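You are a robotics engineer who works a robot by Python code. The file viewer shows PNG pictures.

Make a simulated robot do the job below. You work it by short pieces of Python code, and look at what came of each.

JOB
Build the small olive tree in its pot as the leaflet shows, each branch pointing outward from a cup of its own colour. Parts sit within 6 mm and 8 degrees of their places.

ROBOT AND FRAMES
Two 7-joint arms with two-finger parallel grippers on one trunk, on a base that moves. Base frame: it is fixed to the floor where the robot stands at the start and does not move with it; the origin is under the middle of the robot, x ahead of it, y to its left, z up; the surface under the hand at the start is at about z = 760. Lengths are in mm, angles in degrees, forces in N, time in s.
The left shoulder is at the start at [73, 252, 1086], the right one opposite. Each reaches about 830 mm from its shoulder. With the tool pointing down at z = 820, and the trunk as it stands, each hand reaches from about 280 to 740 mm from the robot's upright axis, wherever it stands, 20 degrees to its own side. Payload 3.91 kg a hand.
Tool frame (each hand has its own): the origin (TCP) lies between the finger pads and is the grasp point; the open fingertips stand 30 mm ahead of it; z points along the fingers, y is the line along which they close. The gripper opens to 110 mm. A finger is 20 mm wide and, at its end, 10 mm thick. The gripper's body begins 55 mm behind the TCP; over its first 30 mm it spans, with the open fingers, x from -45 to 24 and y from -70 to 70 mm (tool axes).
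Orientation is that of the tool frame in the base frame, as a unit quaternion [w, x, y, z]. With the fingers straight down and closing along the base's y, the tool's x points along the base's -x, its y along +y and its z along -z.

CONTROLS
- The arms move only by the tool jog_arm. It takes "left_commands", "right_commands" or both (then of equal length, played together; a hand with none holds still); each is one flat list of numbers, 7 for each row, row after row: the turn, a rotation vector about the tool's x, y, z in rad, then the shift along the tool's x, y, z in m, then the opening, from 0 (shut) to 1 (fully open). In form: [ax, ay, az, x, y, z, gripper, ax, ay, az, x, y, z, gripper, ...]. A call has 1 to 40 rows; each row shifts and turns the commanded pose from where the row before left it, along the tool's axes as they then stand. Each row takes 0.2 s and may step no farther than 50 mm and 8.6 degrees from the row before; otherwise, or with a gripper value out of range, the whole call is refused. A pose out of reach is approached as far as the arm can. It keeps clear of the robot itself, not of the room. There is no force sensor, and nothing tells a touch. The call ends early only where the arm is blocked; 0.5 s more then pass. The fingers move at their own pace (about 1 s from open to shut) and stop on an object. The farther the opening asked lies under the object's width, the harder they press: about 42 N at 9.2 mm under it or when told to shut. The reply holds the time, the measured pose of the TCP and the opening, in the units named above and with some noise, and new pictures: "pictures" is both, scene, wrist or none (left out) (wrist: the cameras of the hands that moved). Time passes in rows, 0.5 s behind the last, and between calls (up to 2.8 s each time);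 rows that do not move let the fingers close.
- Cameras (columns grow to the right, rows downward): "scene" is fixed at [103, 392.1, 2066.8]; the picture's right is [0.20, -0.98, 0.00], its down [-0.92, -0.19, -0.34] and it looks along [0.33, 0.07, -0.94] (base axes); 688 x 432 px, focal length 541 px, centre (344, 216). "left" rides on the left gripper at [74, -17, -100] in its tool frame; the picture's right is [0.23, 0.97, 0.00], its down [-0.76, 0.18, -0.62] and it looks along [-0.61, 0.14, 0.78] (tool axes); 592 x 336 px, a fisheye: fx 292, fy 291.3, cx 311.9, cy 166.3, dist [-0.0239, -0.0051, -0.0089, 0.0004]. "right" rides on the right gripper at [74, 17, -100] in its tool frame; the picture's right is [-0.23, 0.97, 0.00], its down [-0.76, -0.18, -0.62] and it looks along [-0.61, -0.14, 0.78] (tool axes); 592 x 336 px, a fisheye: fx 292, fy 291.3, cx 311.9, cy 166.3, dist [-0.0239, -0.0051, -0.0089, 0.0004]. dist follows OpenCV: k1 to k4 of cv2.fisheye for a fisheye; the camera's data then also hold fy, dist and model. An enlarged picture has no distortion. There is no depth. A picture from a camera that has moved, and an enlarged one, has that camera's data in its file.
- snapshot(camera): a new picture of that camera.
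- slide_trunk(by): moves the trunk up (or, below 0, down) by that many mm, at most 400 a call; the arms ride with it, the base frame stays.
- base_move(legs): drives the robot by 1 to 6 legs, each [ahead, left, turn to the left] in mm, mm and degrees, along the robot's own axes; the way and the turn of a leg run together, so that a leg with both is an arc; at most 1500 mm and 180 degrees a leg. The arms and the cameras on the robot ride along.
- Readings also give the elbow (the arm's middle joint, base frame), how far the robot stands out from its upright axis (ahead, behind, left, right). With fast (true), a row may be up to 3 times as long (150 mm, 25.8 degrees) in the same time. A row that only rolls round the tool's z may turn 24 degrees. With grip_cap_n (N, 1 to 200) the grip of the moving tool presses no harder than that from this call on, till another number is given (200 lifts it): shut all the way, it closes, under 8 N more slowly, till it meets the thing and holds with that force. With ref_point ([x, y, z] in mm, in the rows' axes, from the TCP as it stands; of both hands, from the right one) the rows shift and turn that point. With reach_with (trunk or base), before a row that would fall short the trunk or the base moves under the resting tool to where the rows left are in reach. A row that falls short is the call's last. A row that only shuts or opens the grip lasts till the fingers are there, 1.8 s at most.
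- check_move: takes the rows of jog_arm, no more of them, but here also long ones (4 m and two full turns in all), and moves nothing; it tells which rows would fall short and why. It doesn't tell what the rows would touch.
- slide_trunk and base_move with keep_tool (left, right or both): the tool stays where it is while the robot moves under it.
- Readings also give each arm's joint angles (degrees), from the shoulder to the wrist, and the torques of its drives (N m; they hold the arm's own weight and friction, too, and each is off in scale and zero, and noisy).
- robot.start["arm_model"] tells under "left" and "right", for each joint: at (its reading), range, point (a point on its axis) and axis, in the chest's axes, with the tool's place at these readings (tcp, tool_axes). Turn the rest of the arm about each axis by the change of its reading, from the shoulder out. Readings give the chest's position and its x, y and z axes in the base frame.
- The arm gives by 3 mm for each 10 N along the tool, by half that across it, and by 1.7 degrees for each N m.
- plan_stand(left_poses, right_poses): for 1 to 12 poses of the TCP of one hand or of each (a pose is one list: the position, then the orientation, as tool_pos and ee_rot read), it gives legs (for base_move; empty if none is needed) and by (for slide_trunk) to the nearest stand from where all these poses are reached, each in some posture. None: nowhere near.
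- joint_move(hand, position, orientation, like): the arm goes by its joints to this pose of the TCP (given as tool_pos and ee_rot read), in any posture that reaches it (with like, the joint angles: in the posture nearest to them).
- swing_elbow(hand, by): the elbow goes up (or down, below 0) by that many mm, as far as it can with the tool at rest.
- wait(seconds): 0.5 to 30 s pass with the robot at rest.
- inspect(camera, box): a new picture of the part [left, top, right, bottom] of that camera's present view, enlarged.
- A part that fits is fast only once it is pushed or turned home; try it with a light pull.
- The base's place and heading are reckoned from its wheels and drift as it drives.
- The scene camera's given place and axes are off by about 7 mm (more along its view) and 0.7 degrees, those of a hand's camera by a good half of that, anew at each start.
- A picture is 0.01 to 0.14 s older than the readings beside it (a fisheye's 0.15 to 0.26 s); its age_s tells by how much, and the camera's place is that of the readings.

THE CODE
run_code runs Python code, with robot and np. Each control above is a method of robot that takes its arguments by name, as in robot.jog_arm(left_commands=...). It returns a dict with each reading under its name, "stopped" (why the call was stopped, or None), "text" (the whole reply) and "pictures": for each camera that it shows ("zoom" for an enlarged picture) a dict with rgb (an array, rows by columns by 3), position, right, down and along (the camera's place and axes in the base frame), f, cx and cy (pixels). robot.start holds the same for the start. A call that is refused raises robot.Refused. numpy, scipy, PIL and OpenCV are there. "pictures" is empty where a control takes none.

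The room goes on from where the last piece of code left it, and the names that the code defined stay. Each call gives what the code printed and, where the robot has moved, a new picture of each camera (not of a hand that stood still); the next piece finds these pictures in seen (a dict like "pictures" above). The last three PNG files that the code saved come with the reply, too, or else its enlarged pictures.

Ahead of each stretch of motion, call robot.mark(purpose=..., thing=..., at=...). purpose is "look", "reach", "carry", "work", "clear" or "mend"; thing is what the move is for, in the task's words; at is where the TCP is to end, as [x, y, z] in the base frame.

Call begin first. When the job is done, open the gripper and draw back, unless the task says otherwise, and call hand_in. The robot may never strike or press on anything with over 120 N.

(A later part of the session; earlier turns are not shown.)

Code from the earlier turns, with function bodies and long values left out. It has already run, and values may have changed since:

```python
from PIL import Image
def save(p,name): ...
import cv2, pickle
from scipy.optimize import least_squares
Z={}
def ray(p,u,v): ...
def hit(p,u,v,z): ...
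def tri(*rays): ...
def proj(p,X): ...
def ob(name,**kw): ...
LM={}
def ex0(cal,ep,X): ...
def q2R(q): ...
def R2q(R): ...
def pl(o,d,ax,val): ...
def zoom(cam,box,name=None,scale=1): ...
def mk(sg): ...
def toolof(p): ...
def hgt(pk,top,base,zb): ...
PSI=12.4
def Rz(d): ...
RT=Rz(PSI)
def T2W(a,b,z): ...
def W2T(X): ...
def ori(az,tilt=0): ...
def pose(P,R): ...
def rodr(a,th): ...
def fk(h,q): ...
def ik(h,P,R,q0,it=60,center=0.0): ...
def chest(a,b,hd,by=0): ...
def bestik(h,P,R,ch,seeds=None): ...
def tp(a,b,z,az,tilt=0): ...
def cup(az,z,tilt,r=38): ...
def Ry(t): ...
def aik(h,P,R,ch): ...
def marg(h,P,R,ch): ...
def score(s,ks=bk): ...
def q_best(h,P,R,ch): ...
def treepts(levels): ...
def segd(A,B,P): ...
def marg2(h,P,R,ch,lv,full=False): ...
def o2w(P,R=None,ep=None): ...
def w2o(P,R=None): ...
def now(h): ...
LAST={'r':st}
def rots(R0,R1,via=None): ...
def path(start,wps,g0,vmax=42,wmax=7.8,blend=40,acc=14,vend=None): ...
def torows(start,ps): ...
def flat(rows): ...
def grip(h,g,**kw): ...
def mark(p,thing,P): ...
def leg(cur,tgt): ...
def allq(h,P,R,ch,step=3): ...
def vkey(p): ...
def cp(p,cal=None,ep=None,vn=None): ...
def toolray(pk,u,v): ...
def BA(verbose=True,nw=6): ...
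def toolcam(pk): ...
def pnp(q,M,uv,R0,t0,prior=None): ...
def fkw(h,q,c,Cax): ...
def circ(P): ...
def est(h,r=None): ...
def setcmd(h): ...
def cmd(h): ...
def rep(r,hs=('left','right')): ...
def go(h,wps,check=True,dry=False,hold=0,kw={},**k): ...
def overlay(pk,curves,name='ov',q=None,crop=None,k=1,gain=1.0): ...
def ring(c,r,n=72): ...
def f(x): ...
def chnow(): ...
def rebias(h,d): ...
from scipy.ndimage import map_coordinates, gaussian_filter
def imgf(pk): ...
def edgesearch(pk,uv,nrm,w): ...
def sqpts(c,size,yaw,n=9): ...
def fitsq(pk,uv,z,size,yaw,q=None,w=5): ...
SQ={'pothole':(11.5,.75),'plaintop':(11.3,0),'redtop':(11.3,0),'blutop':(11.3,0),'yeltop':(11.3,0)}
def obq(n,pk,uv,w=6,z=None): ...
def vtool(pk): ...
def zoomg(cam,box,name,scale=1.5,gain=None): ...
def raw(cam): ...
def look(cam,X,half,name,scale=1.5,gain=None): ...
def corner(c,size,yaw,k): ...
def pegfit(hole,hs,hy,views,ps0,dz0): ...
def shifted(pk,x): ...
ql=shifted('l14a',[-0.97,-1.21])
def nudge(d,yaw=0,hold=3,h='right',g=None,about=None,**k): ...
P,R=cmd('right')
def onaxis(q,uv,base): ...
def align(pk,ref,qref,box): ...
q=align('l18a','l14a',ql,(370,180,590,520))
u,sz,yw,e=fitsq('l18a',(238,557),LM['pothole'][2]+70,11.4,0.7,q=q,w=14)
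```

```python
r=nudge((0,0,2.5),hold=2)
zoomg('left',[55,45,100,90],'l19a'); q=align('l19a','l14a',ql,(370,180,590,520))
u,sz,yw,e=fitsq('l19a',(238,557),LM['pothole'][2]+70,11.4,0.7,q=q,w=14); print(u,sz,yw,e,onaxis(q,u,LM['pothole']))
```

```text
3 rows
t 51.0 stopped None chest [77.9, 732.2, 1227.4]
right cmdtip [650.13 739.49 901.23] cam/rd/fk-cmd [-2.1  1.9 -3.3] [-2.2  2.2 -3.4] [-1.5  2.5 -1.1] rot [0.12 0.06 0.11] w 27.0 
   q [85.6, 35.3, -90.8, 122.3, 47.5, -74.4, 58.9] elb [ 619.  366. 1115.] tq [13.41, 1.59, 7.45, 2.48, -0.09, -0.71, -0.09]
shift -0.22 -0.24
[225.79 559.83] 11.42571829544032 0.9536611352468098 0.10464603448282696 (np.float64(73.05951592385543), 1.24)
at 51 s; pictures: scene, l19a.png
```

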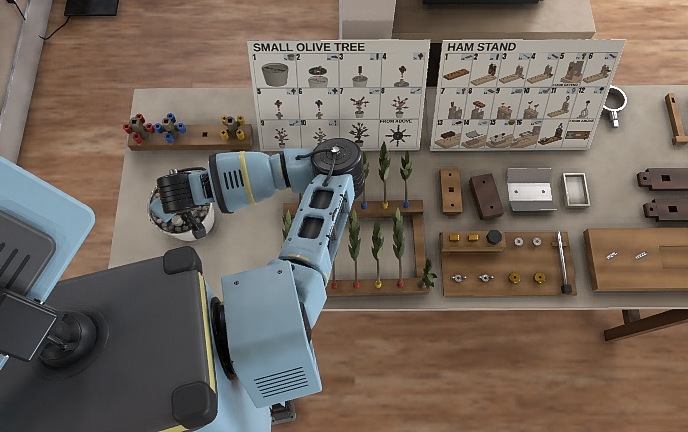

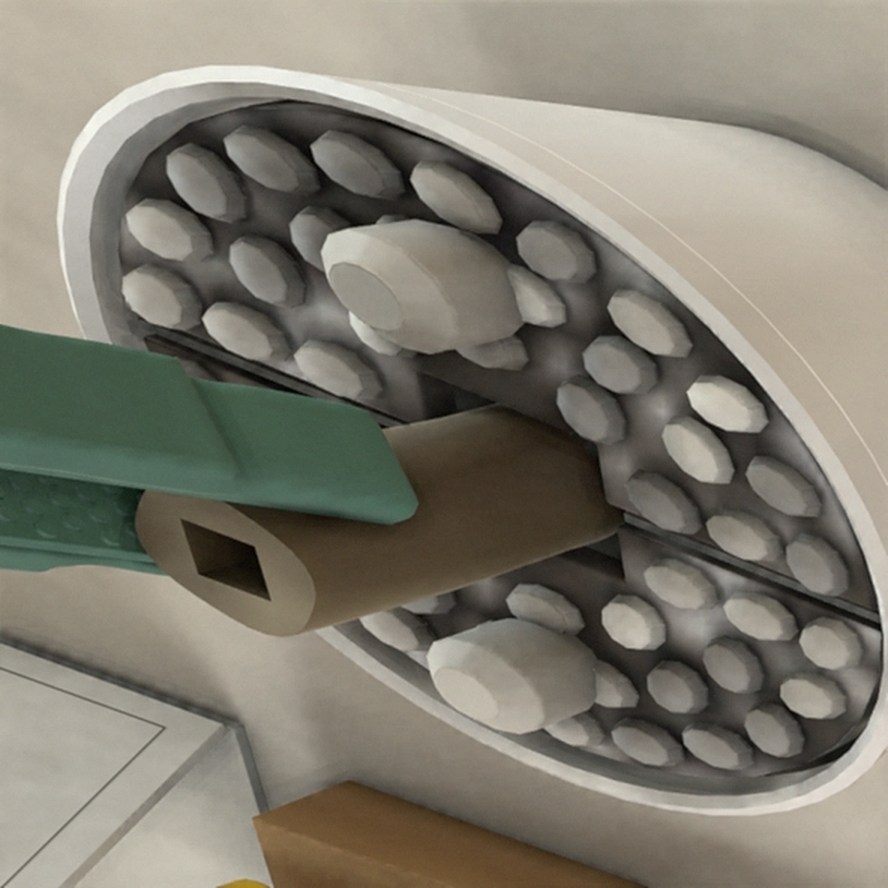

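```python
mark('work','plain trunk piece',cmd('right')[0]-[0,0,14])
r=nudge((0,0,-14),hold=2,vmax=6,wmax=1)
zoomg('left',[55,45,100,90],'l20a'); q=align('l20a','l14a',ql,(370,180,590,520))
u,sz,yw,e=fitsq('l20a',(240,557),LM['pothole'][2]+70,11.4,0.7,q=q,w=14); print(u,sz,yw,e,onaxis(q,u,LM['pothole']))
```

```text
5 rows
t 52.1 stopped None chest [75.3, 730.8, 1226.4]
right cmdtip [650.13 739.49 887.23] cam/rd/fk-cmd [-1.5  0.8  8.1] [-3.7  2.1  7.1] [-2.6  1.6  8.1] rot [ 0.87 -0.62  0.13] w 27.0 
   q [84.8, 35.5, -91.0, 122.2, 45.8, -73.8, 59.0] elb [ 617.  364. 1116.] tq [5.08, 2.19, 0.74, -0.39, 1.2, -1.25, -0.01]
shift 0.46 3.8
[244.81 564.49] 11.35992944757579 1.1682651982852952 0.10420224006196906 (np.float64(70.11162725081249), 0.7)
at 52 s; pictures: scene, right, l20a.png
```

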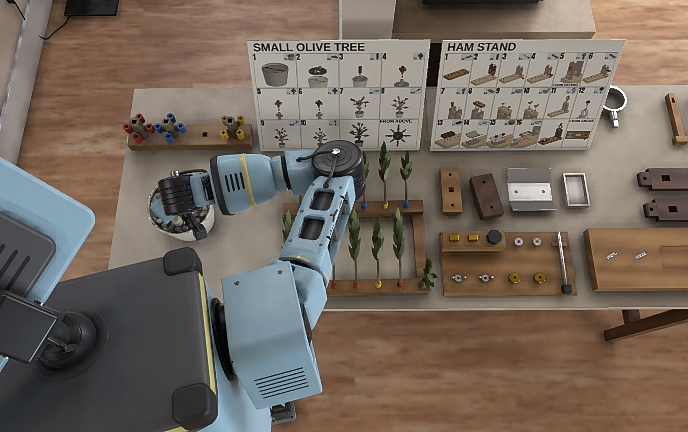

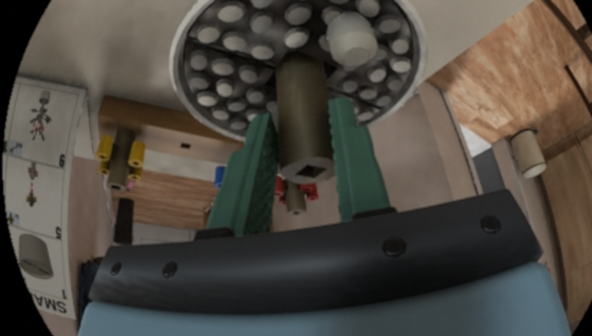

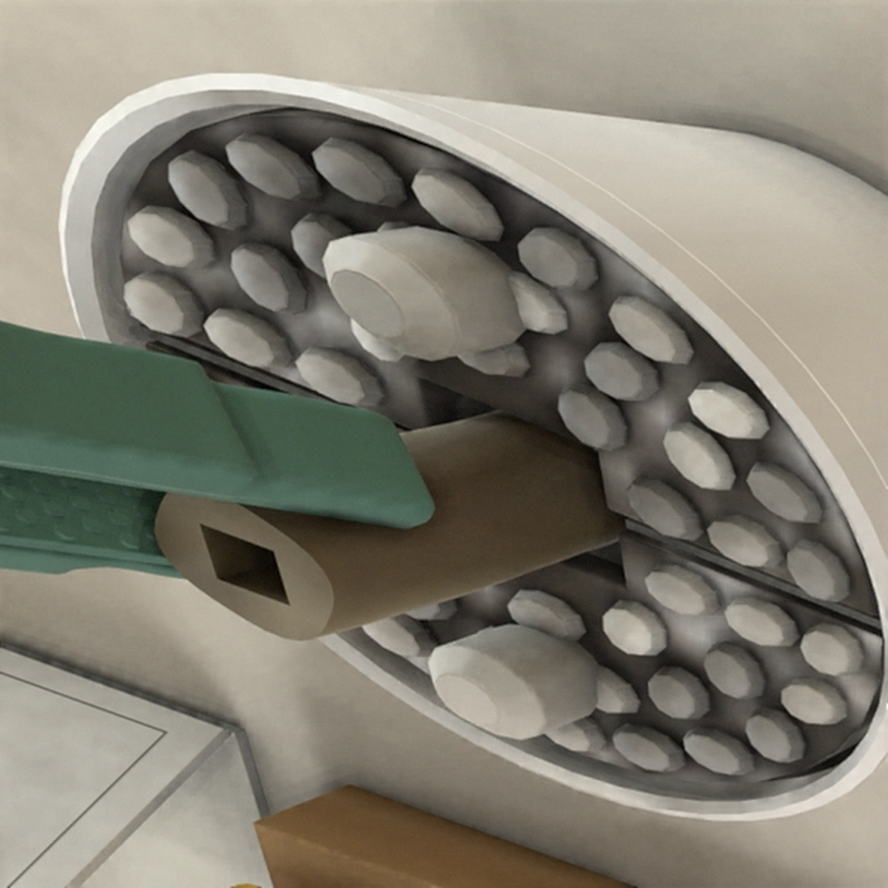

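```python
r=nudge((0,0,13.5),hold=2,vmax=8,wmax=1)
zoomg('left',[55,45,100,90],'l21a'); q=align('l21a','l14a',ql,(370,180,590,520))
u,sz,yw,e=fitsq('l21a',(233,559),LM['pothole'][2]+70,11.4,0.7,q=q,w=14); print(u,sz,yw,e,onaxis(q,u,LM['pothole']))
```

```text
4 rows
t 53.0 stopped None chest [78.4, 731.3, 1225.9]
right cmdtip [650.13 739.49 900.73] cam/rd/fk-cmd [-0.4  1.1 -2. ] [-0.5  0.7 -2.5] [-0.3  0.9 -2.2] rot [0.37 0.17 0.15] w 27.0 
   q [85.3, 35.5, -90.4, 122.2, 47.6, -74.3, 58.5] elb [ 616.  365. 1114.] tq [13.21, 2.09, 7.71, 1.9, -0.25, -0.96, -0.17]
shift 0.6 -1.06
[226.35 561.58] 11.34225777866596 1.0639362846427556 0.1249235020649042 (np.float64(73.60336712385936), 0.82)
at 53 s; pictures: scene, right, l21a.png
```

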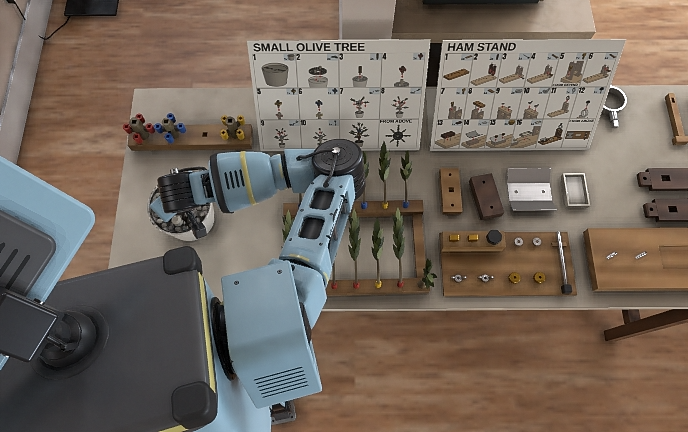

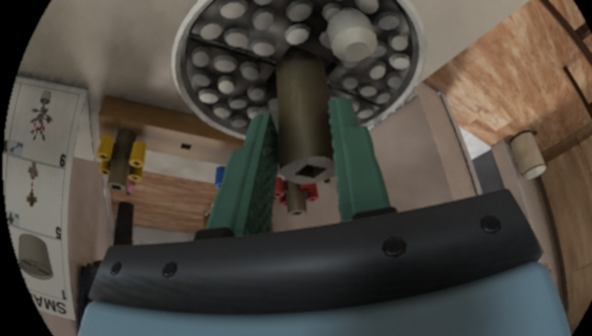

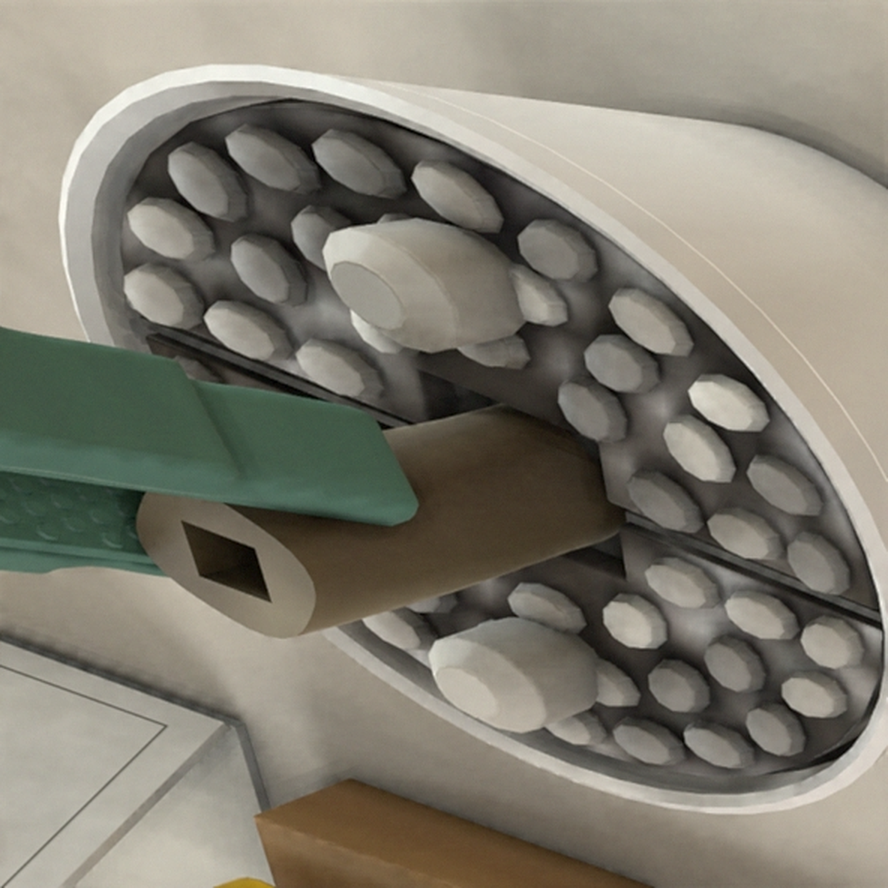

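```python
mark('carry','plain trunk piece',cmd('right')[0]-[0,0,6])
r=nudge((0,0,-6),hold=0,vmax=6,wmax=1)
P,R=cmd('right'); mark('clear','plain trunk piece',P-45*R[:,2])
r=grip('right',0.40)
def trunkgrasp(n,az,tilt):
    Rt=ori(az,tilt); G=LM[n]-[0,0,17.5]-3*Rz(PSI+az)[:,0]; return G-Rt@np.array([0,-1.5,28.5]),Rt
for t in (25,30): print(t,marg('right',*trunkgrasp('redtop',225,t),chnow()))
Pg,Rt=trunkgrasp('redtop',225,28); Ph=Pg-35*Rt[:,2]
mark('reach','red trunk piece',Ph)
r=go('right',[(P-20*R[:,2]+[0,0,45],R,0.40,30),(Ph+T2W(-60,-50,55),Rt,0.40,60),(Ph,Rt,0.40)],hold=2)
zoom('right',[210,10,400,200],'r22a',1.7)
```

```text
2 rows
t 53.7 stopped None chest [78.1, 731.5, 1225.0]
right cmdtip [650.13 739.49 894.73] cam/rd/fk-cmd [-1.7  0.8  0.8] [-1.1  1.5  0.5] [-0.8  1.5 -0.1] rot [ 0.38 -0.01  0.17] w 27.0 
   q [84.9, 35.4, -90.6, 122.0, 47.1, -74.1, 58.5] elb [ 619.  364. 1113.] tq [10.99, 3.36, 5.61, 0.82, -0.05, -1.07, -0.08]
t 54.5 stopped None chest [77.9, 731.1, 1225.0]
right cmdtip [650.13 739.49 894.73] cam/rd/fk-cmd [-0.7 -0.9 -1.5] [-0.5 -0.6 -1.4] [ 0.  -0.3 -2.9] rot [-0.1  -0.12  0.17] w 44.2 
   q [84.8, 35.4, -90.8, 121.7, 46.9, -74.2, 58.3] elb [ 617.  367. 1115.] tq [13.44, -0.49, 7.43, 2.38, -0.11, -0.18, -0.02]
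25 16.75694317453022
30 22.641215584828046
14 rows
t 57.3 stopped None chest [77.6, 731.1, 1224.1]
right cmdtip [866.6  870.56 875.2 ] cam/rd/fk-cmd [-1.5  1.4 -2.3] [-2.4  0.6 -3.1] [-1.6  1.  -3.2] rot [-0.29 -0.19  0.33] w 44.2 
   q [88.5, 4.4, -84.6, 51.5, 63.8, -55.5, 20.0] elb [ 621.  544. 1118.] tq [19.05, -1.7, 5.97, 1.84, -0.03, 0.11, 0.0]
at 57 s; pictures: scene, right, r22a.png
```

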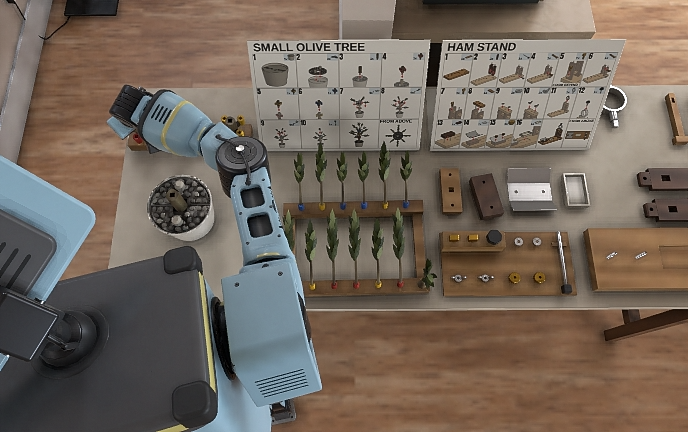

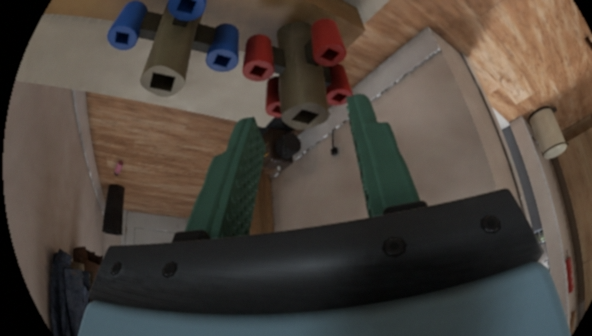

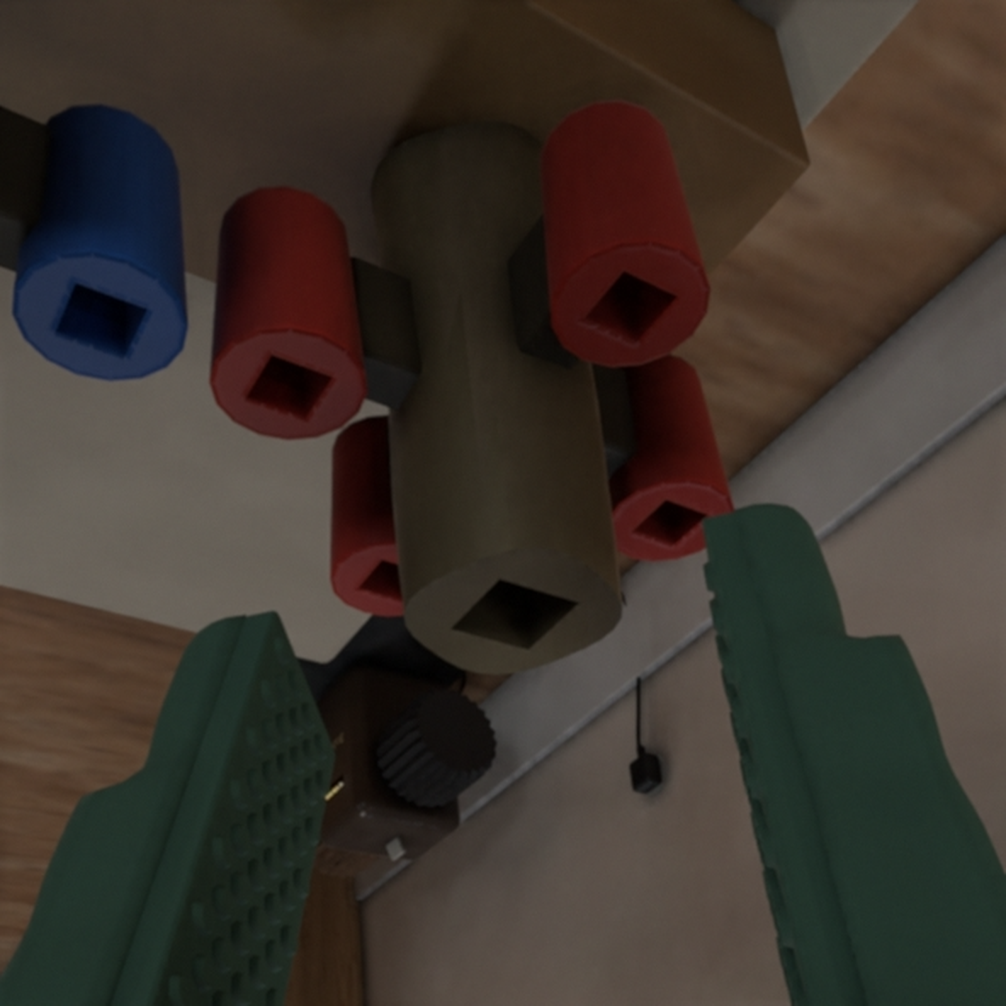

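```python
def camfix(pk,pts,prior=3.0,q=None):
    """shift the camera so that known world points fall on the given pixels"""
    q=q or cp(Z[pk]); X=np.array([p[0] for p in pts]); U=np.array([p[1] for p in pts],float)
    sc=np.linalg.norm(X-q['position'],axis=1)[:,None]/(q['f']*q.get('scale',1))
    def sh(x): q2=dict(q); q2['position']=q['position']+x; return q2
    s=least_squares(lambda x:np.r_[((np.atleast_2d(proj(sh(x),X))-U)*sc).ravel()/0.1,x/prior],np.zeros(3))
    print(pk,'cam shift',W2T(s.x),'res',(s.fun[:-3]*0.1).round(2)); return sh(s.x)
def toolfrom(pk,q):
    qt=toolcam(pk); Rw=np.array([q['right'],q['down'],q['along']]).T; Rt=np.array([qt['right'],qt['down'],qt['along']]).T
    R=Rw@Rt.T; return q['position']-R@qt['position'],R
pts=[(LM[n],obq(n,'r22a',uv)) for n,uv in dict(redtop=(517,613),redF=(629,309),redR=(290,387),redL=(669,523),bluL=(101,320)).items()]
q=camfix('r22a',pts); Pv,Rv=toolfrom('r22a',q); Pc,Rc=cmd('right'); print('vision-cmd',W2T(Pv-Pc))
zoomg('left',[55,45,100,90],'l22a'); ql2=align('l22a','l14a',ql,(370,180,590,520))
u,sz,yw,e=fitsq('l22a',(238,557),LM['pothole'][2]+70,11.4,0.7,q=ql2,w=10); print(u,sz,yw,e)
zoomg('scene',[140,170,222,248],'s22',1.6); qs=align('s22','s11',cp(Z['s11']),(330,250,540,410))
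u2,sz,yw,e=fitsq('s22',proj(qs,LM['pothole']+[0,0,70]),LM['pothole'][2]+70,11.4,0.7,q=qs,w=8); print(u2,sz,yw,e)
X,e=tri(ray(ql2,*u),ray(qs,*u2)); print(W2T(X-LM['pothole']),e, W2T(hit(qs,549.6,318.9,LM['pothole'][2])-LM['pothole']))
```

```text
redtop r22a [-3.   2.8] 11.3 -0.1 0.15
redF r22a [ 1.4 -1.5] 7.58 -0.0 0.21
redR r22a [-1.3  0.7] 7.69 -0.0 0.21
redL r22a [ 0.8 -0.1] 7.46 -0.2 0.2
bluL r22a [-0.5  1. ] 7.65 -0.2 0.27
r22a cam shift [ 2.02  0.64 -0.23] res [ 0.    0.08  0.02  0.11  0.01 -0.08 -0.08  0.07  0.04 -0.16]
vision-cmd [ 0.48  2.06 -2.51]
shift -0.55 0.21
[243.48 560.25] 11.387484097579032 1.1702669983300498 0.1274428564559261
shift 0.08 0.13
[472.31 220.96] 11.46069165888497 1.4927801233204079 0.1756605679509388
[-0.37 -0.22 70.39] [0.11, 0.11] [-0.08  0.22 -0.  ]
at 57 s; pictures: l22a.png, s22.png
```

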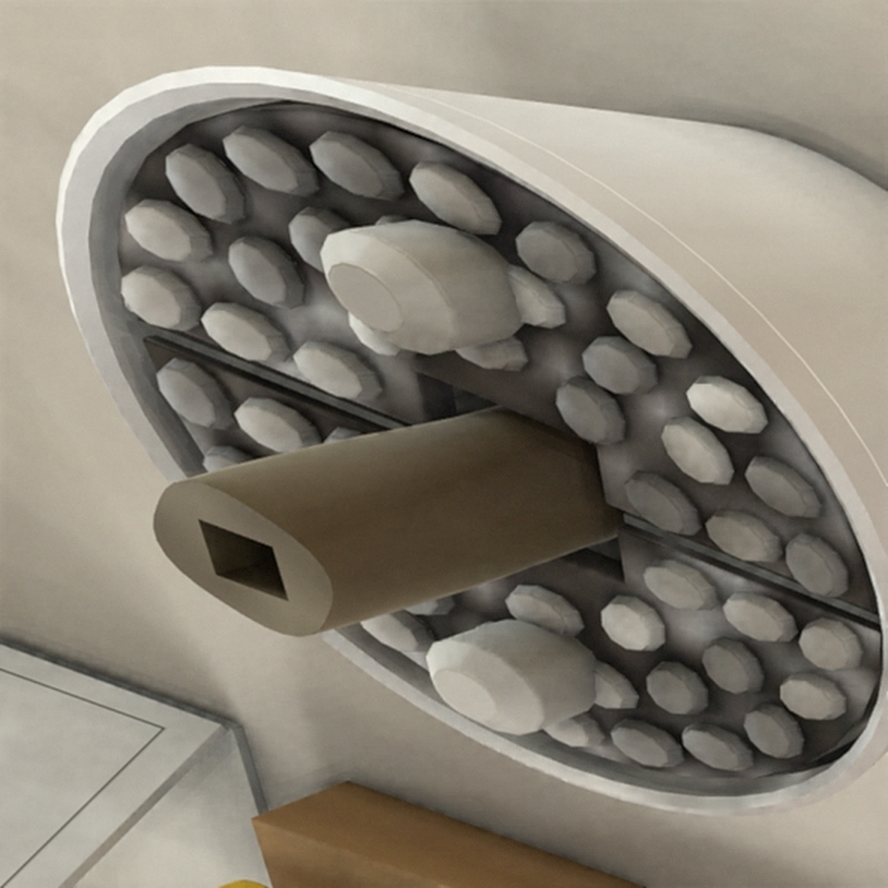

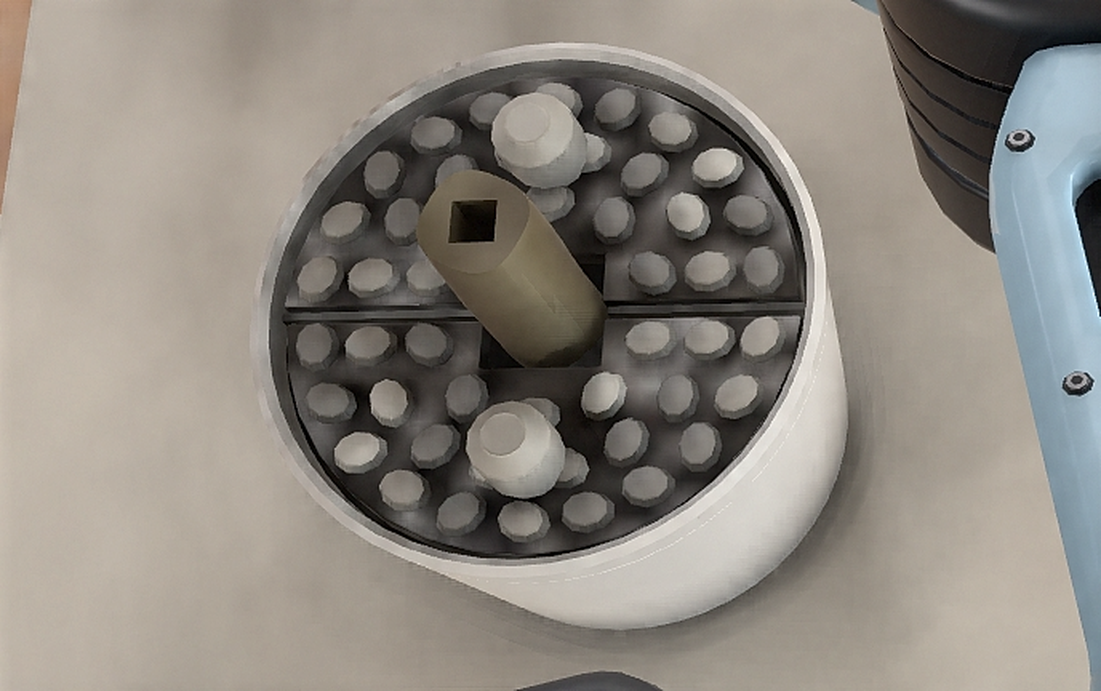

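```python
rebias('right',Pv-Pc)
PH=LM['pothole'].copy(); TOPS={'plain':PH+T2W(-0.37,-0.22,70.3)}
def obs_pose(az,r,z,tilt):
    R=ori(az,tilt); C=PH*[1,1,0]+Rz(PSI+az)[:,0]*r+[0,0,z]; return C-R@np.array([74.2,0,-100.4]),R
for c in [(131,440,1280,30),(129,460,1280,30),(127,440,1260,32),(129,440,1250,33),(125,420,1240,33)]:
    P,R=obs_pose(*c); Q,El,mg=aik('left',P,R,chnow()); i=np.abs(Q-LAST['r']['left_joint angles']).sum(1).argmin(); print(c,W2T(P).round(),mg.max().round(),mg[i].round(),Q[i].round(),W2T(El[i]).round())
setcmd('left'); go('left',[(*obs_pose(129,460,1280,30),1.0)],dry=True)
```

```text
(131, 440, 1280, 30) [ 438.  989. 1230.] 4.0 4.0 [ 21. 113.  30. 140. 135. -62.  -8.] [ 131. 1246. 1364.]
(129, 460, 1280, 30) [ 434. 1012. 1230.] 6.0 6.0 [ 22. 107.  28. 138. 133. -69. -12.] [ 127. 1259. 1332.]
(127, 440, 1260, 32) [ 457. 1002. 1214.] 7.0 7.0 [ 21. 115.  21. 137. 136. -57. -20.] [ 133. 1244. 1370.]
(129, 440, 1250, 33) [ 449.  994. 1206.] 3.0 3.0 [ 21. 111.  23. 141. 131. -57. -13.] [ 132. 1253. 1351.]
(125, 420, 1240, 33) [ 478.  992. 1196.] 8.0 8.0 [  7. 114.  31. 136. 131. -55. -19.] [ 165. 1253. 1361.]
13 rows; CHECK: every row is in reach
at 57 s; pictures: scene
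```

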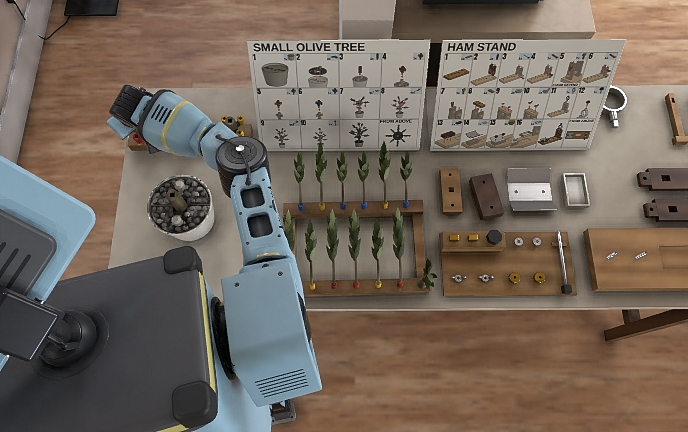

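```python
P,R=obs_pose(128,455,1265,31)
mark('look','trunk joints and cups',P)
r=go('left',[(P,R,1.0)],hold=2)
look('left',PH+[0,0,35],45,'l23a')
```

```text
15 rows
t 60.4 stopped None chest [77.6, 731.1, 1224.1]
left cmdtip [ 452.25  998.78 1191.44] cam/rd/fk-cmd [ 1.7 -0.7  0.5] [ 0.5 -1.3 -1.1] [-0.7 -1.1 -0.9] rot [ 0.03 -0.24  0.06] w 110.1 
   q [15.6, 104.4, 32.6, 138.6, 129.3, -68.0, -11.4] elb [ 140. 1266. 1317.] tq [5.69, 9.44, 5.3, -3.75, 0.01, 0.37, 0.02]
at 60 s; pictures: scene, left, l23a.png
```

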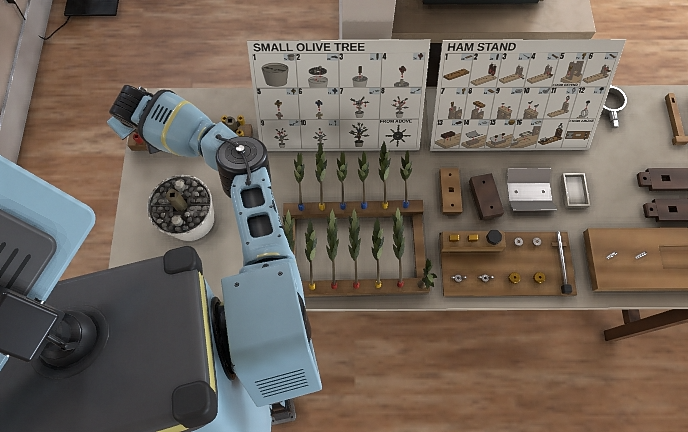

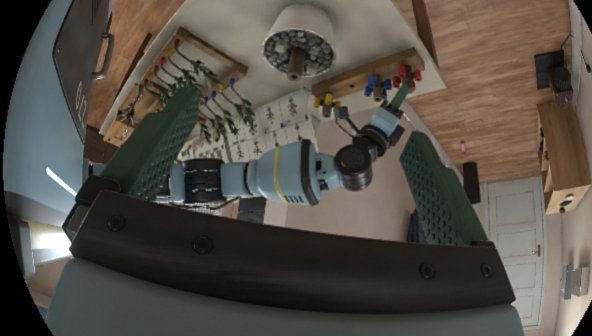

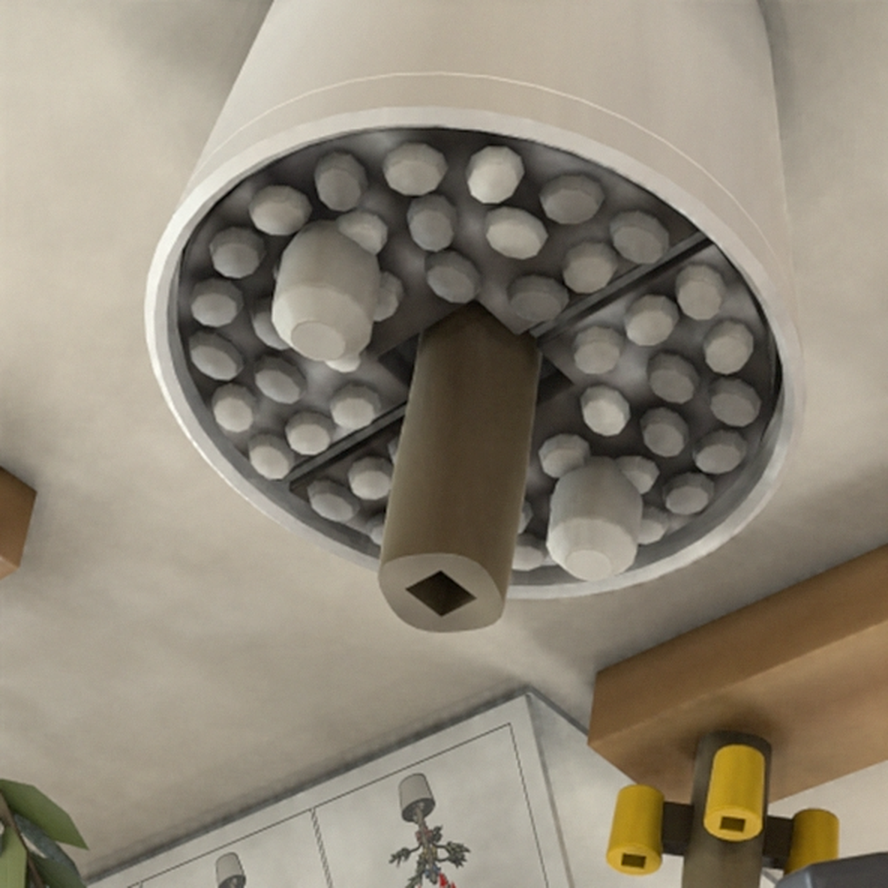

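```python
Pg,Rt=trunkgrasp('redtop',225,28)
mark('reach','red trunk piece',Pg)
r=go('right',[(Pg,Rt,0.36)],vmax=15,wmax=3)
r=grip('right',0.0)
zoom('right',[220,30,390,200],'r24a',1.7)
```

```text
3 rows
t 61.3 stopped None chest [77.6, 731.1, 1224.1]
right cmdtip [878.22 882.18 844.29] cam/rd/fk-cmd [-3.6 -3.   1.9] [-1.5 -0.8  1.9] [-3.2 -1.2  1.3] rot [-0.34 -0.14  0.3 ] w 40.2 
   q [86.5, -1.4, -83.5, 39.3, 65.4, -51.7, 13.0] elb [ 612.  577. 1111.] tq [19.63, -2.11, 5.41, 2.06, -0.04, 0.2, -0.01]
t 61.9 stopped None chest [77.6, 731.1, 1224.1]
right cmdtip [878.22 882.18 844.29] cam/rd/fk-cmd [-3.4 -3.   1.9] [-1.4 -0.9  2.1] [-3.  -1.3  1.3] rot [-0.35 -0.2   0.28] w 25.5 
   q [86.5, -1.4, -83.5, 39.3, 65.3, -51.7, 13.1] elb [ 611.  577. 1106.] tq [19.98, -2.61, 5.06, 2.22, 0.0, 0.12, -0.03]
at 62 s; pictures: scene, right, r24a.png
```

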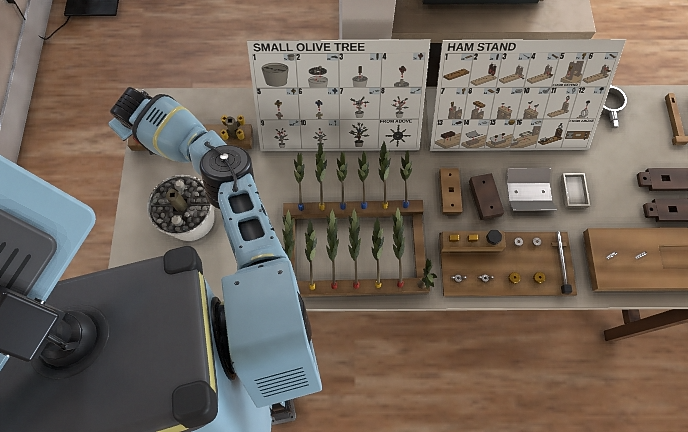

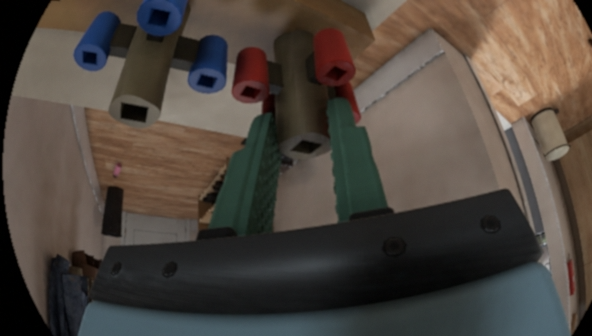

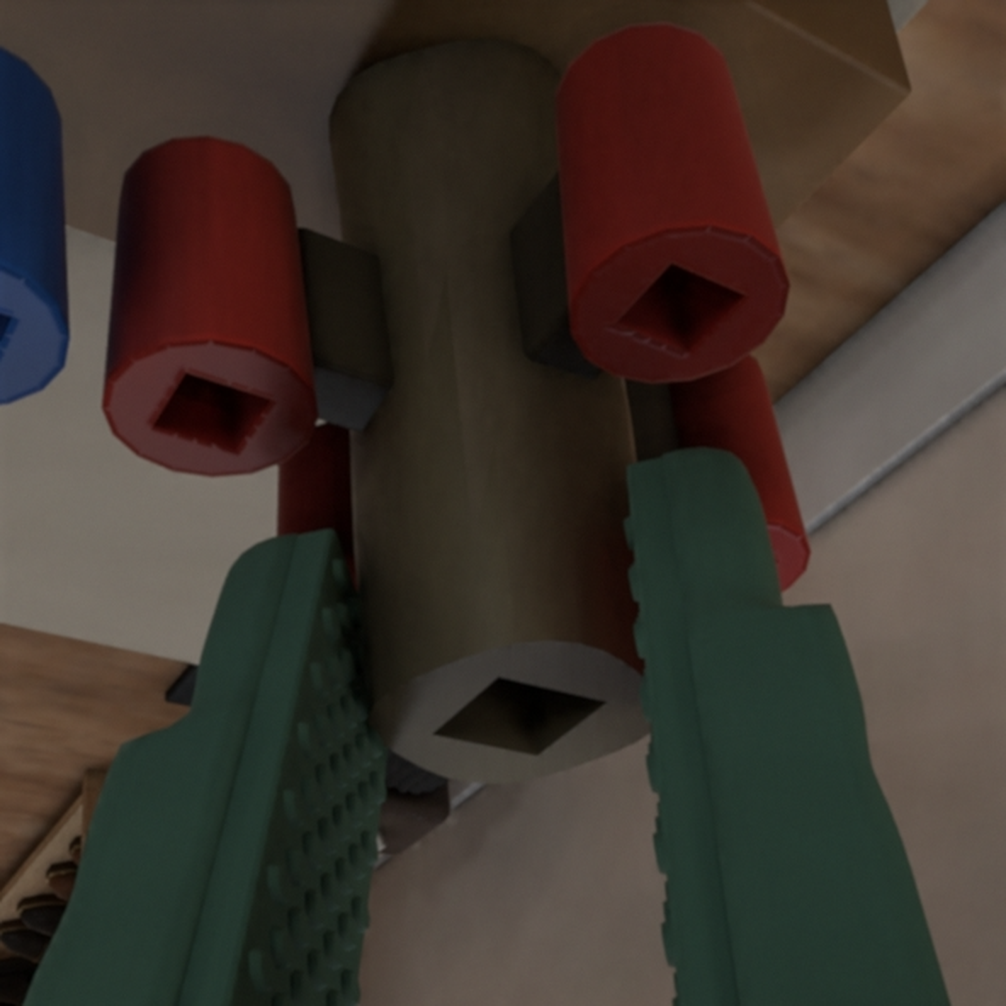

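```python
def sq(n,pk,uv,w=7):
    uv2,sz,yw,e=fitsq(pk,uv,LM[n][2],*SQ[n],w=w); print(n,pk,(uv2-uv).round(1),round(sz,2),round(yw,1),round(e,2)); return uv2
pts=[(LM[n],sq(n,'r24a',uv)) for n,uv in dict(redtop=(520,716),redF=(679,310),redR=(212,413)).items()]
q=camfix('r24a',pts); Pv,Rv=toolfrom('r24a',q); P,R=cmd('right'); print('vision-cmd',W2T(Pv-P))
TOP=Rv.T@(LM['redtop']-Pv); print(TOP)
BIASPOT=T2W(-2.2,0.1,1.5)
Rn=Rz(1.2)@Rv; Pn=TOPS['plain']+[0,0,70+24+5]-Rn@TOP-BIASPOT
mark('carry','red trunk piece',Pn-[0,0,29])
r=go('right',[(P+[0,0,30],R,0,12),(P+T2W(-25,-5,125),R,0,45),(Pn+T2W(40,25,22),Rn,0,40),(Pn+[0,0,14],Rn,0,20),(Pn,Rn,0)],hold=3)
look('right',TOPS['plain']+[0,0,6],22,'r25c'); look('left',TOPS['plain']+[0,0,6],11,'l25c')
```

```text
redtop r24a [-1.8  2.4] 11.3 -0.1 0.24
redF r24a [0.4 0. ] 7.69 0.3 0.65
redR r24a [-0.5  1.1] 7.83 0.2 0.52
r24a cam shift [2.39 2.29 0.11] res [ 0.02  0.03 -0.03  0.05  0.01 -0.08]
vision-cmd [-1.01 -0.75  2.06]
[-5.73 -1.68 14.03]
16 rows
t 65.2 stopped None chest [78.0, 731.7, 1225.8]
right cmdtip [ 654.2   745.77 1004.65] cam/rd/fk-cmd [-0.1 -1.   1.3] [-1.5 -0.4  0.2] [-1.4  0.6  1. ] rot [-0.17 -0.06  0.05] w 25.5 
   q [96.4, 35.6, -83.4, 127.3, 60.1, -81.3, 59.2] elb [ 633.  370. 1178.] tq [13.72, -0.81, 8.47, 0.71, -0.23, 0.01, -0.07]
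at 65 s; pictures: scene, right, r25c.png, l25c.png
```

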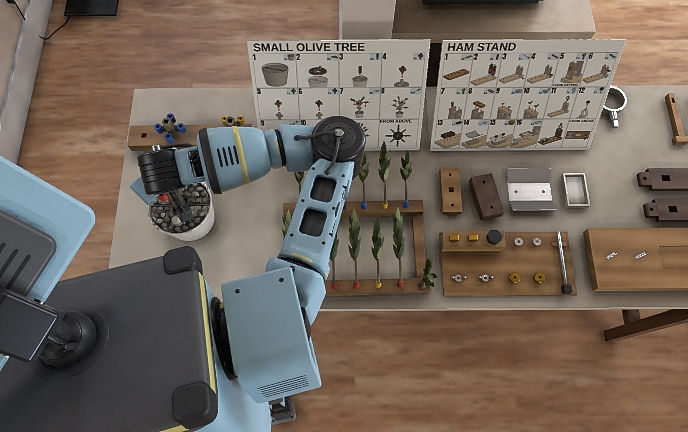

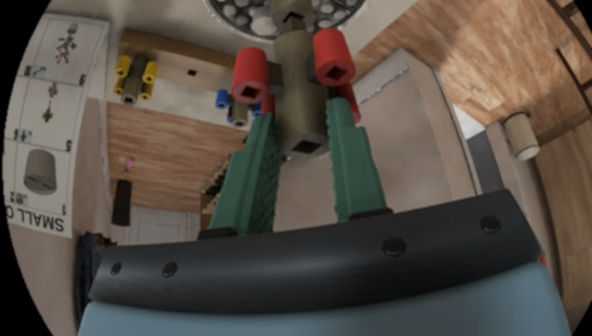

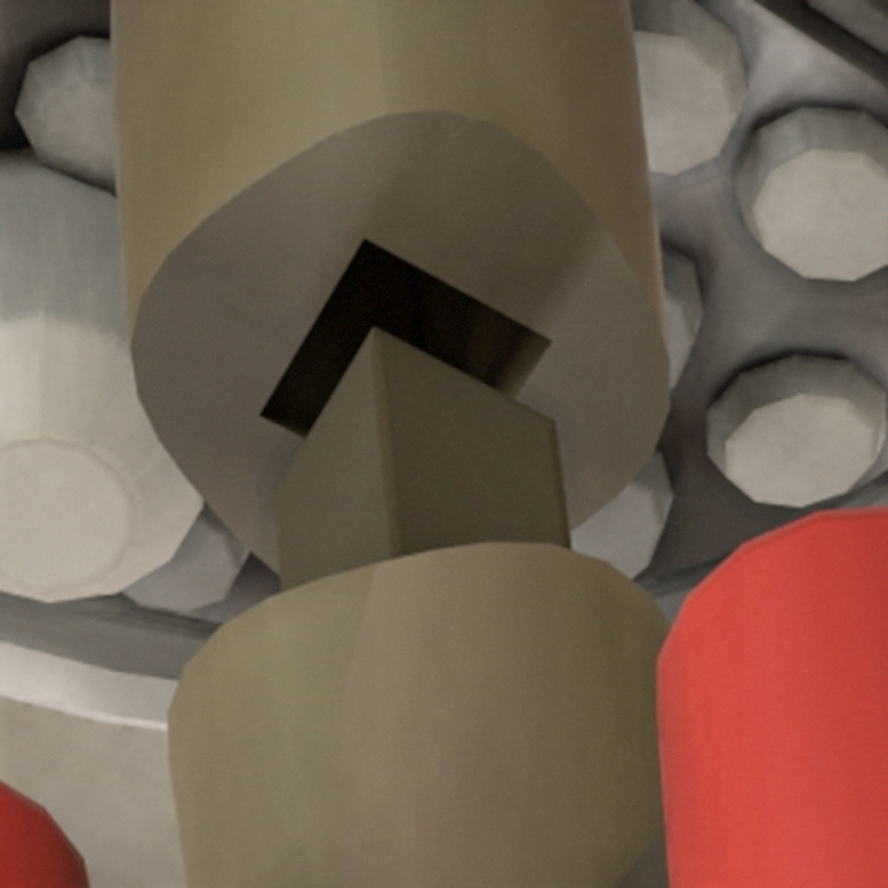

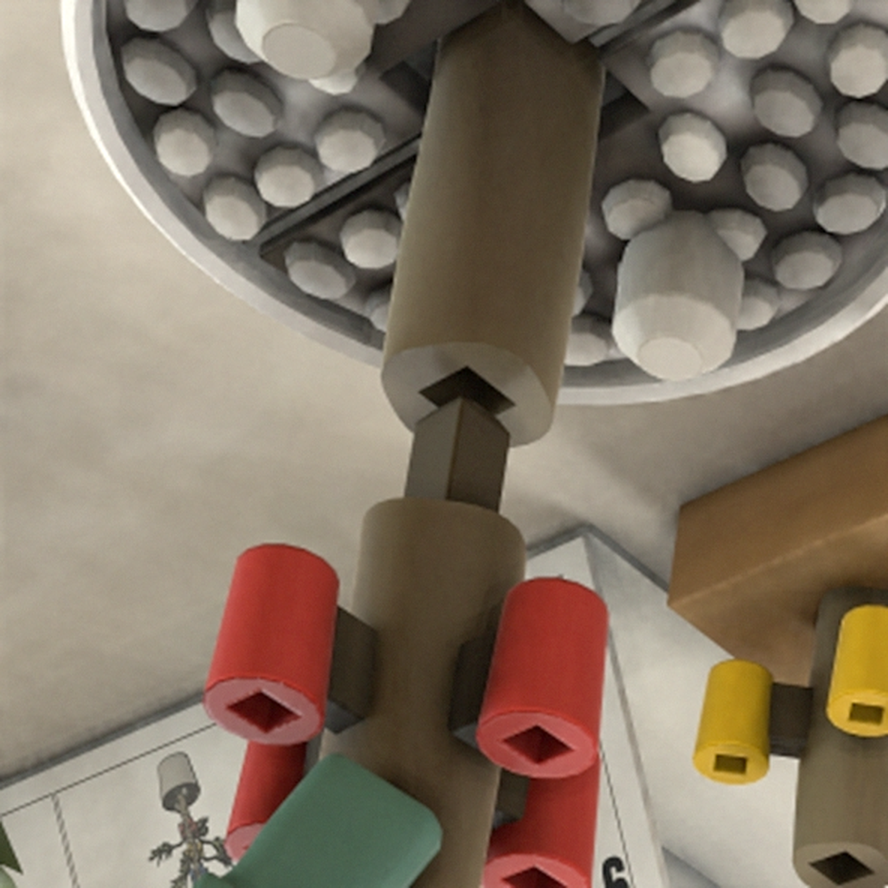

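```python
def imgf(pk):
    p=Z[pk]
    if '_g' not in p: p['_g']=np.stack([gaussian_filter(np.asarray(p['rgb'])[...,c].astype(float)**0.8,0.9) for c in range(3)],-1)
    return p['_g']
def gradat(pk,U,N):
    s=Z[pk].get('scale',1); F=imgf(pk); A=(U+.5)/s-.5
    v=lambda B:np.stack([map_coordinates(F[...,c],[B[...,1],B[...,0]],order=1,mode='nearest') for c in range(3)],-1)
    return v(A+1.2*N)-v(A-1.2*N)
def segs_sq(c,size,yaw,cam,vert=None,tr=(.08,.85)):
    ks=[(1,1),(-1,1),(-1,-1),(1,-1)]; C=[corner(c,size,yaw,k) for k in ks]; i=int(np.argmin([np.linalg.norm((x-cam)[:2]) for x in C]))
    S=[]
    for j in ((i+1)%4,(i-1)%4):
        nrm=(C[i]+C[j])/2-c; view=(cam-c)*[1,1,0]
        if nrm@view/np.linalg.norm(nrm)/np.linalg.norm(view)>0.25:
            S.append((C[i]+tr[0]*(C[j]-C[i]),C[i]+tr[1]*(C[j]-C[i])))
    if vert:
        lat=np.cross([0,0,1.],cam-c); o=np.argsort([(x-c)@lat for x in C])
        for j in (o[0],o[-1]):
            x=C[j]+(c-C[j])*0.2/np.linalg.norm(c-C[j]); S.append((x+[0,0,vert[0]],x+[0,0,vert[1]]))
    return S
def samp(q,S,n=12):
    t=np.linspace(0,1,n)[:,None]; U=[];N=[]
    for A,B in S:
        u=proj(q,A+t*(B-A)); d=u[-1]-u[0]; d/=np.linalg.norm(d); U.append(u); N.append(np.tile([d[1],-d[0]],(n,1)))
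    return np.array(U),np.array(N)
def escore(pk,U,N): return np.sqrt(np.linalg.norm(gradat(pk,U,N).mean(-2),axis=-1)).sum(-1)
def shiftq(q,x): q2=dict(q); q2['position']=q['position']+x[0]*q['right']+x[1]*q['down']; return q2
def fit2d(pk,q,segf,rng,step):
    """shift of the camera (mm) that puts the model edges on picture edges"""
    U,N=samp(q,segf(q)); J=np.stack([samp(shiftq(q,e),segf(q))[0]-U for e in ([1,0],[0,1])],-1); x=np.zeros(2)
    for rg,stp in ((rng,step),(step*1.5,step/5)):
        g=np.arange(-rg,rg+1e-6,stp); G=np.array([(i,j) for i in g for j in g])+x
        sc=escore(pk,U[None]+np.einsum('snkj,gj->gsnk',J,G),N[None]); x=G[sc.argmax()]
    return x,sc.max()
def fitpeg(hole,hs,hy,ps,pks,guess,rng=(3,3,3),vert=(1,6),yaw=None,hrng=4,qs=None,name='fit',extra=None):
    Q={}
    for pk in pks:
        if qs and pk in qs: Q[pk]=qs[pk]; continue
        q=cp(Z[pk]); x,sc=fit2d(pk,q,lambda q:segs_sq(hole,hs,hy,q['position'])+(extra(q) if extra else []),hrng,0.15); Q[pk]=shiftq(q,x); print(pk,'hole shift',x,round(sc,1))
    x=np.array(guess,float); yaw=hy if yaw is None else yaw
    for rg,stp in ((np.array(rng),0.2),(np.full(3,.3),0.05)):
        G=np.stack(np.meshgrid(*[np.arange(-r,r+1e-6,stp) for r in rg],indexing='ij'),-1).reshape(-1,3); tot=0
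        for pk,q in Q.items():
            f=lambda d:samp(q,segs_sq(hole+RT@(x+d),ps,yaw,q['position'],vert),8)
            U,N=f(np.zeros(3)); J=np.stack([(f(e*.1)[0]-U)/.1 for e in np.eye(3)],-1)
            tot=tot+escore(pk,U[None]+np.einsum('snkj,gj->gsnk',J,G),N[None])
        x=x+G[tot.argmax()]
    print('peg-hole (a,b,z)',x,'score',round(tot.max(),1))
    tiles=[]
    for pk,q in Q.items(): tiles.append(tile(pk,q,hole+RT@x/2,hs*1.5,[(segs_sq(hole,hs,hy,q['position'],tr=(0,1)),(0,255,0)),(segs_sq(hole+RT@x,ps,yaw,q['position'],vert,tr=(0,1)),(0,255,255))]))
    Image.fromarray(np.hstack(tiles)).save(name+'.png'); return x,Q
def tile(pk,q,c,half,layers,size=520):
    p=Z[pk]; s=p.get('scale',1); u0=proj(q,c); k=size/2/(half*np.linalg.norm(proj(q,c+q['right'])-u0))
    a=np.asarray(p['rgb']).astype(np.float32); M=np.array([[k*s,0,(s*.5-.5-u0[0])*k+size/2],[0,k*s,(s*.5-.5-u0[1])*k+size/2]])
    im=cv2.warpAffine(a,M,(size,size),flags=cv2.INTER_CUBIC); g=min(4,215/max(np.percentile(im.max(2),97),1)); im=np.ascontiguousarray((255*np.clip(im*g/255,0,1)**.85).astype(np.uint8))
    for S,col in layers:
        for seg in S:
            U=(np.atleast_2d(proj(q,np.array(seg)))-u0)*k+size/2; cv2.polylines(im,[np.round(U*16).astype(np.int32)],False,col,1,cv2.LINE_AA,4)
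    return im
x,Q=fitpeg(TOPS['plain'],11.5,1.3,11.0,['r25c','l25c'],(0,0,5.5))
print(Z['l25c']['f'],Z['r25c']['f'])
```

```text
r25c hole shift [2.16 0.45] 7.9
l25c hole shift [-1.92  2.22] 8.8
peg-hole (a,b,z) [ 0.15 -0.05  6.15] score 19.7
2208.4 2208.4
at 65 s; pictures: fit.png
```

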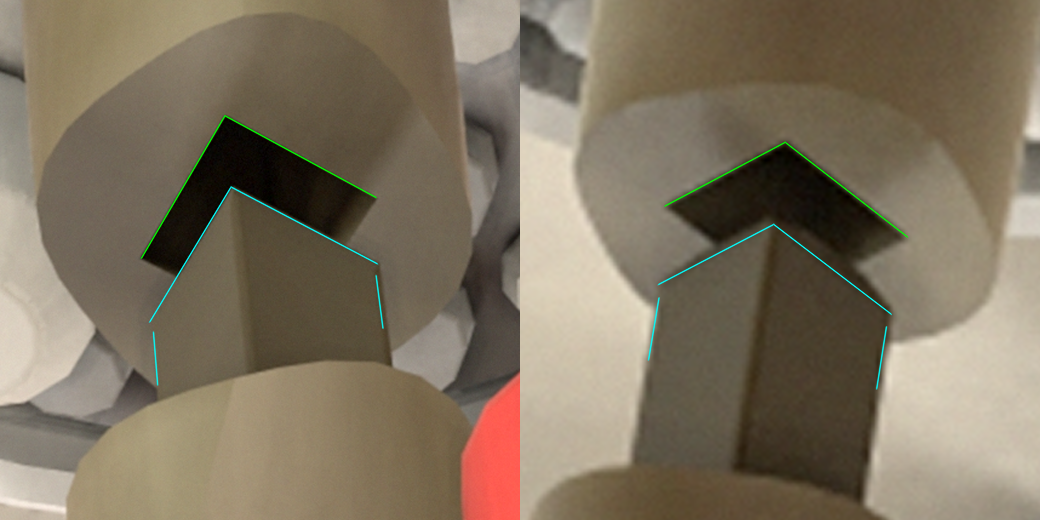

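```python
r=nudge((-0.15,0.05,-9.3),hold=1,vmax=4,wmax=1)
def pair(X,half,tag):
    look('right',X,22,'r'+tag); look('left',X,14,'l'+tag)
    import os; os.remove('r'+tag+'.png'); os.remove('l'+tag+'.png')
    Image.fromarray(np.hstack([tile(k+tag,cp(Z[k+tag]),X,half,[]) for k in 'rl'])).save('pair.png')
pair(TOPS['plain']+[0,0,3],22,'26')
```

```text
4 rows
t 66.1 stopped None chest [78.0, 731.8, 1225.8]
right cmdtip [654.05 745.82 995.35] cam/rd/fk-cmd [-1.2  0.3  2.4] [-0.7 -0.3  2. ] [-0.7  0.2  1.1] rot [-0.14 -0.08  0.14] w 25.5 
   q [95.4, 35.7, -84.1, 127.1, 58.7, -80.7, 59.2] elb [ 630.  370. 1169.] tq [13.17, 0.26, 8.37, 0.66, -0.27, -0.15, 0.02]
at 66 s; pictures: scene, right, pair.png
```

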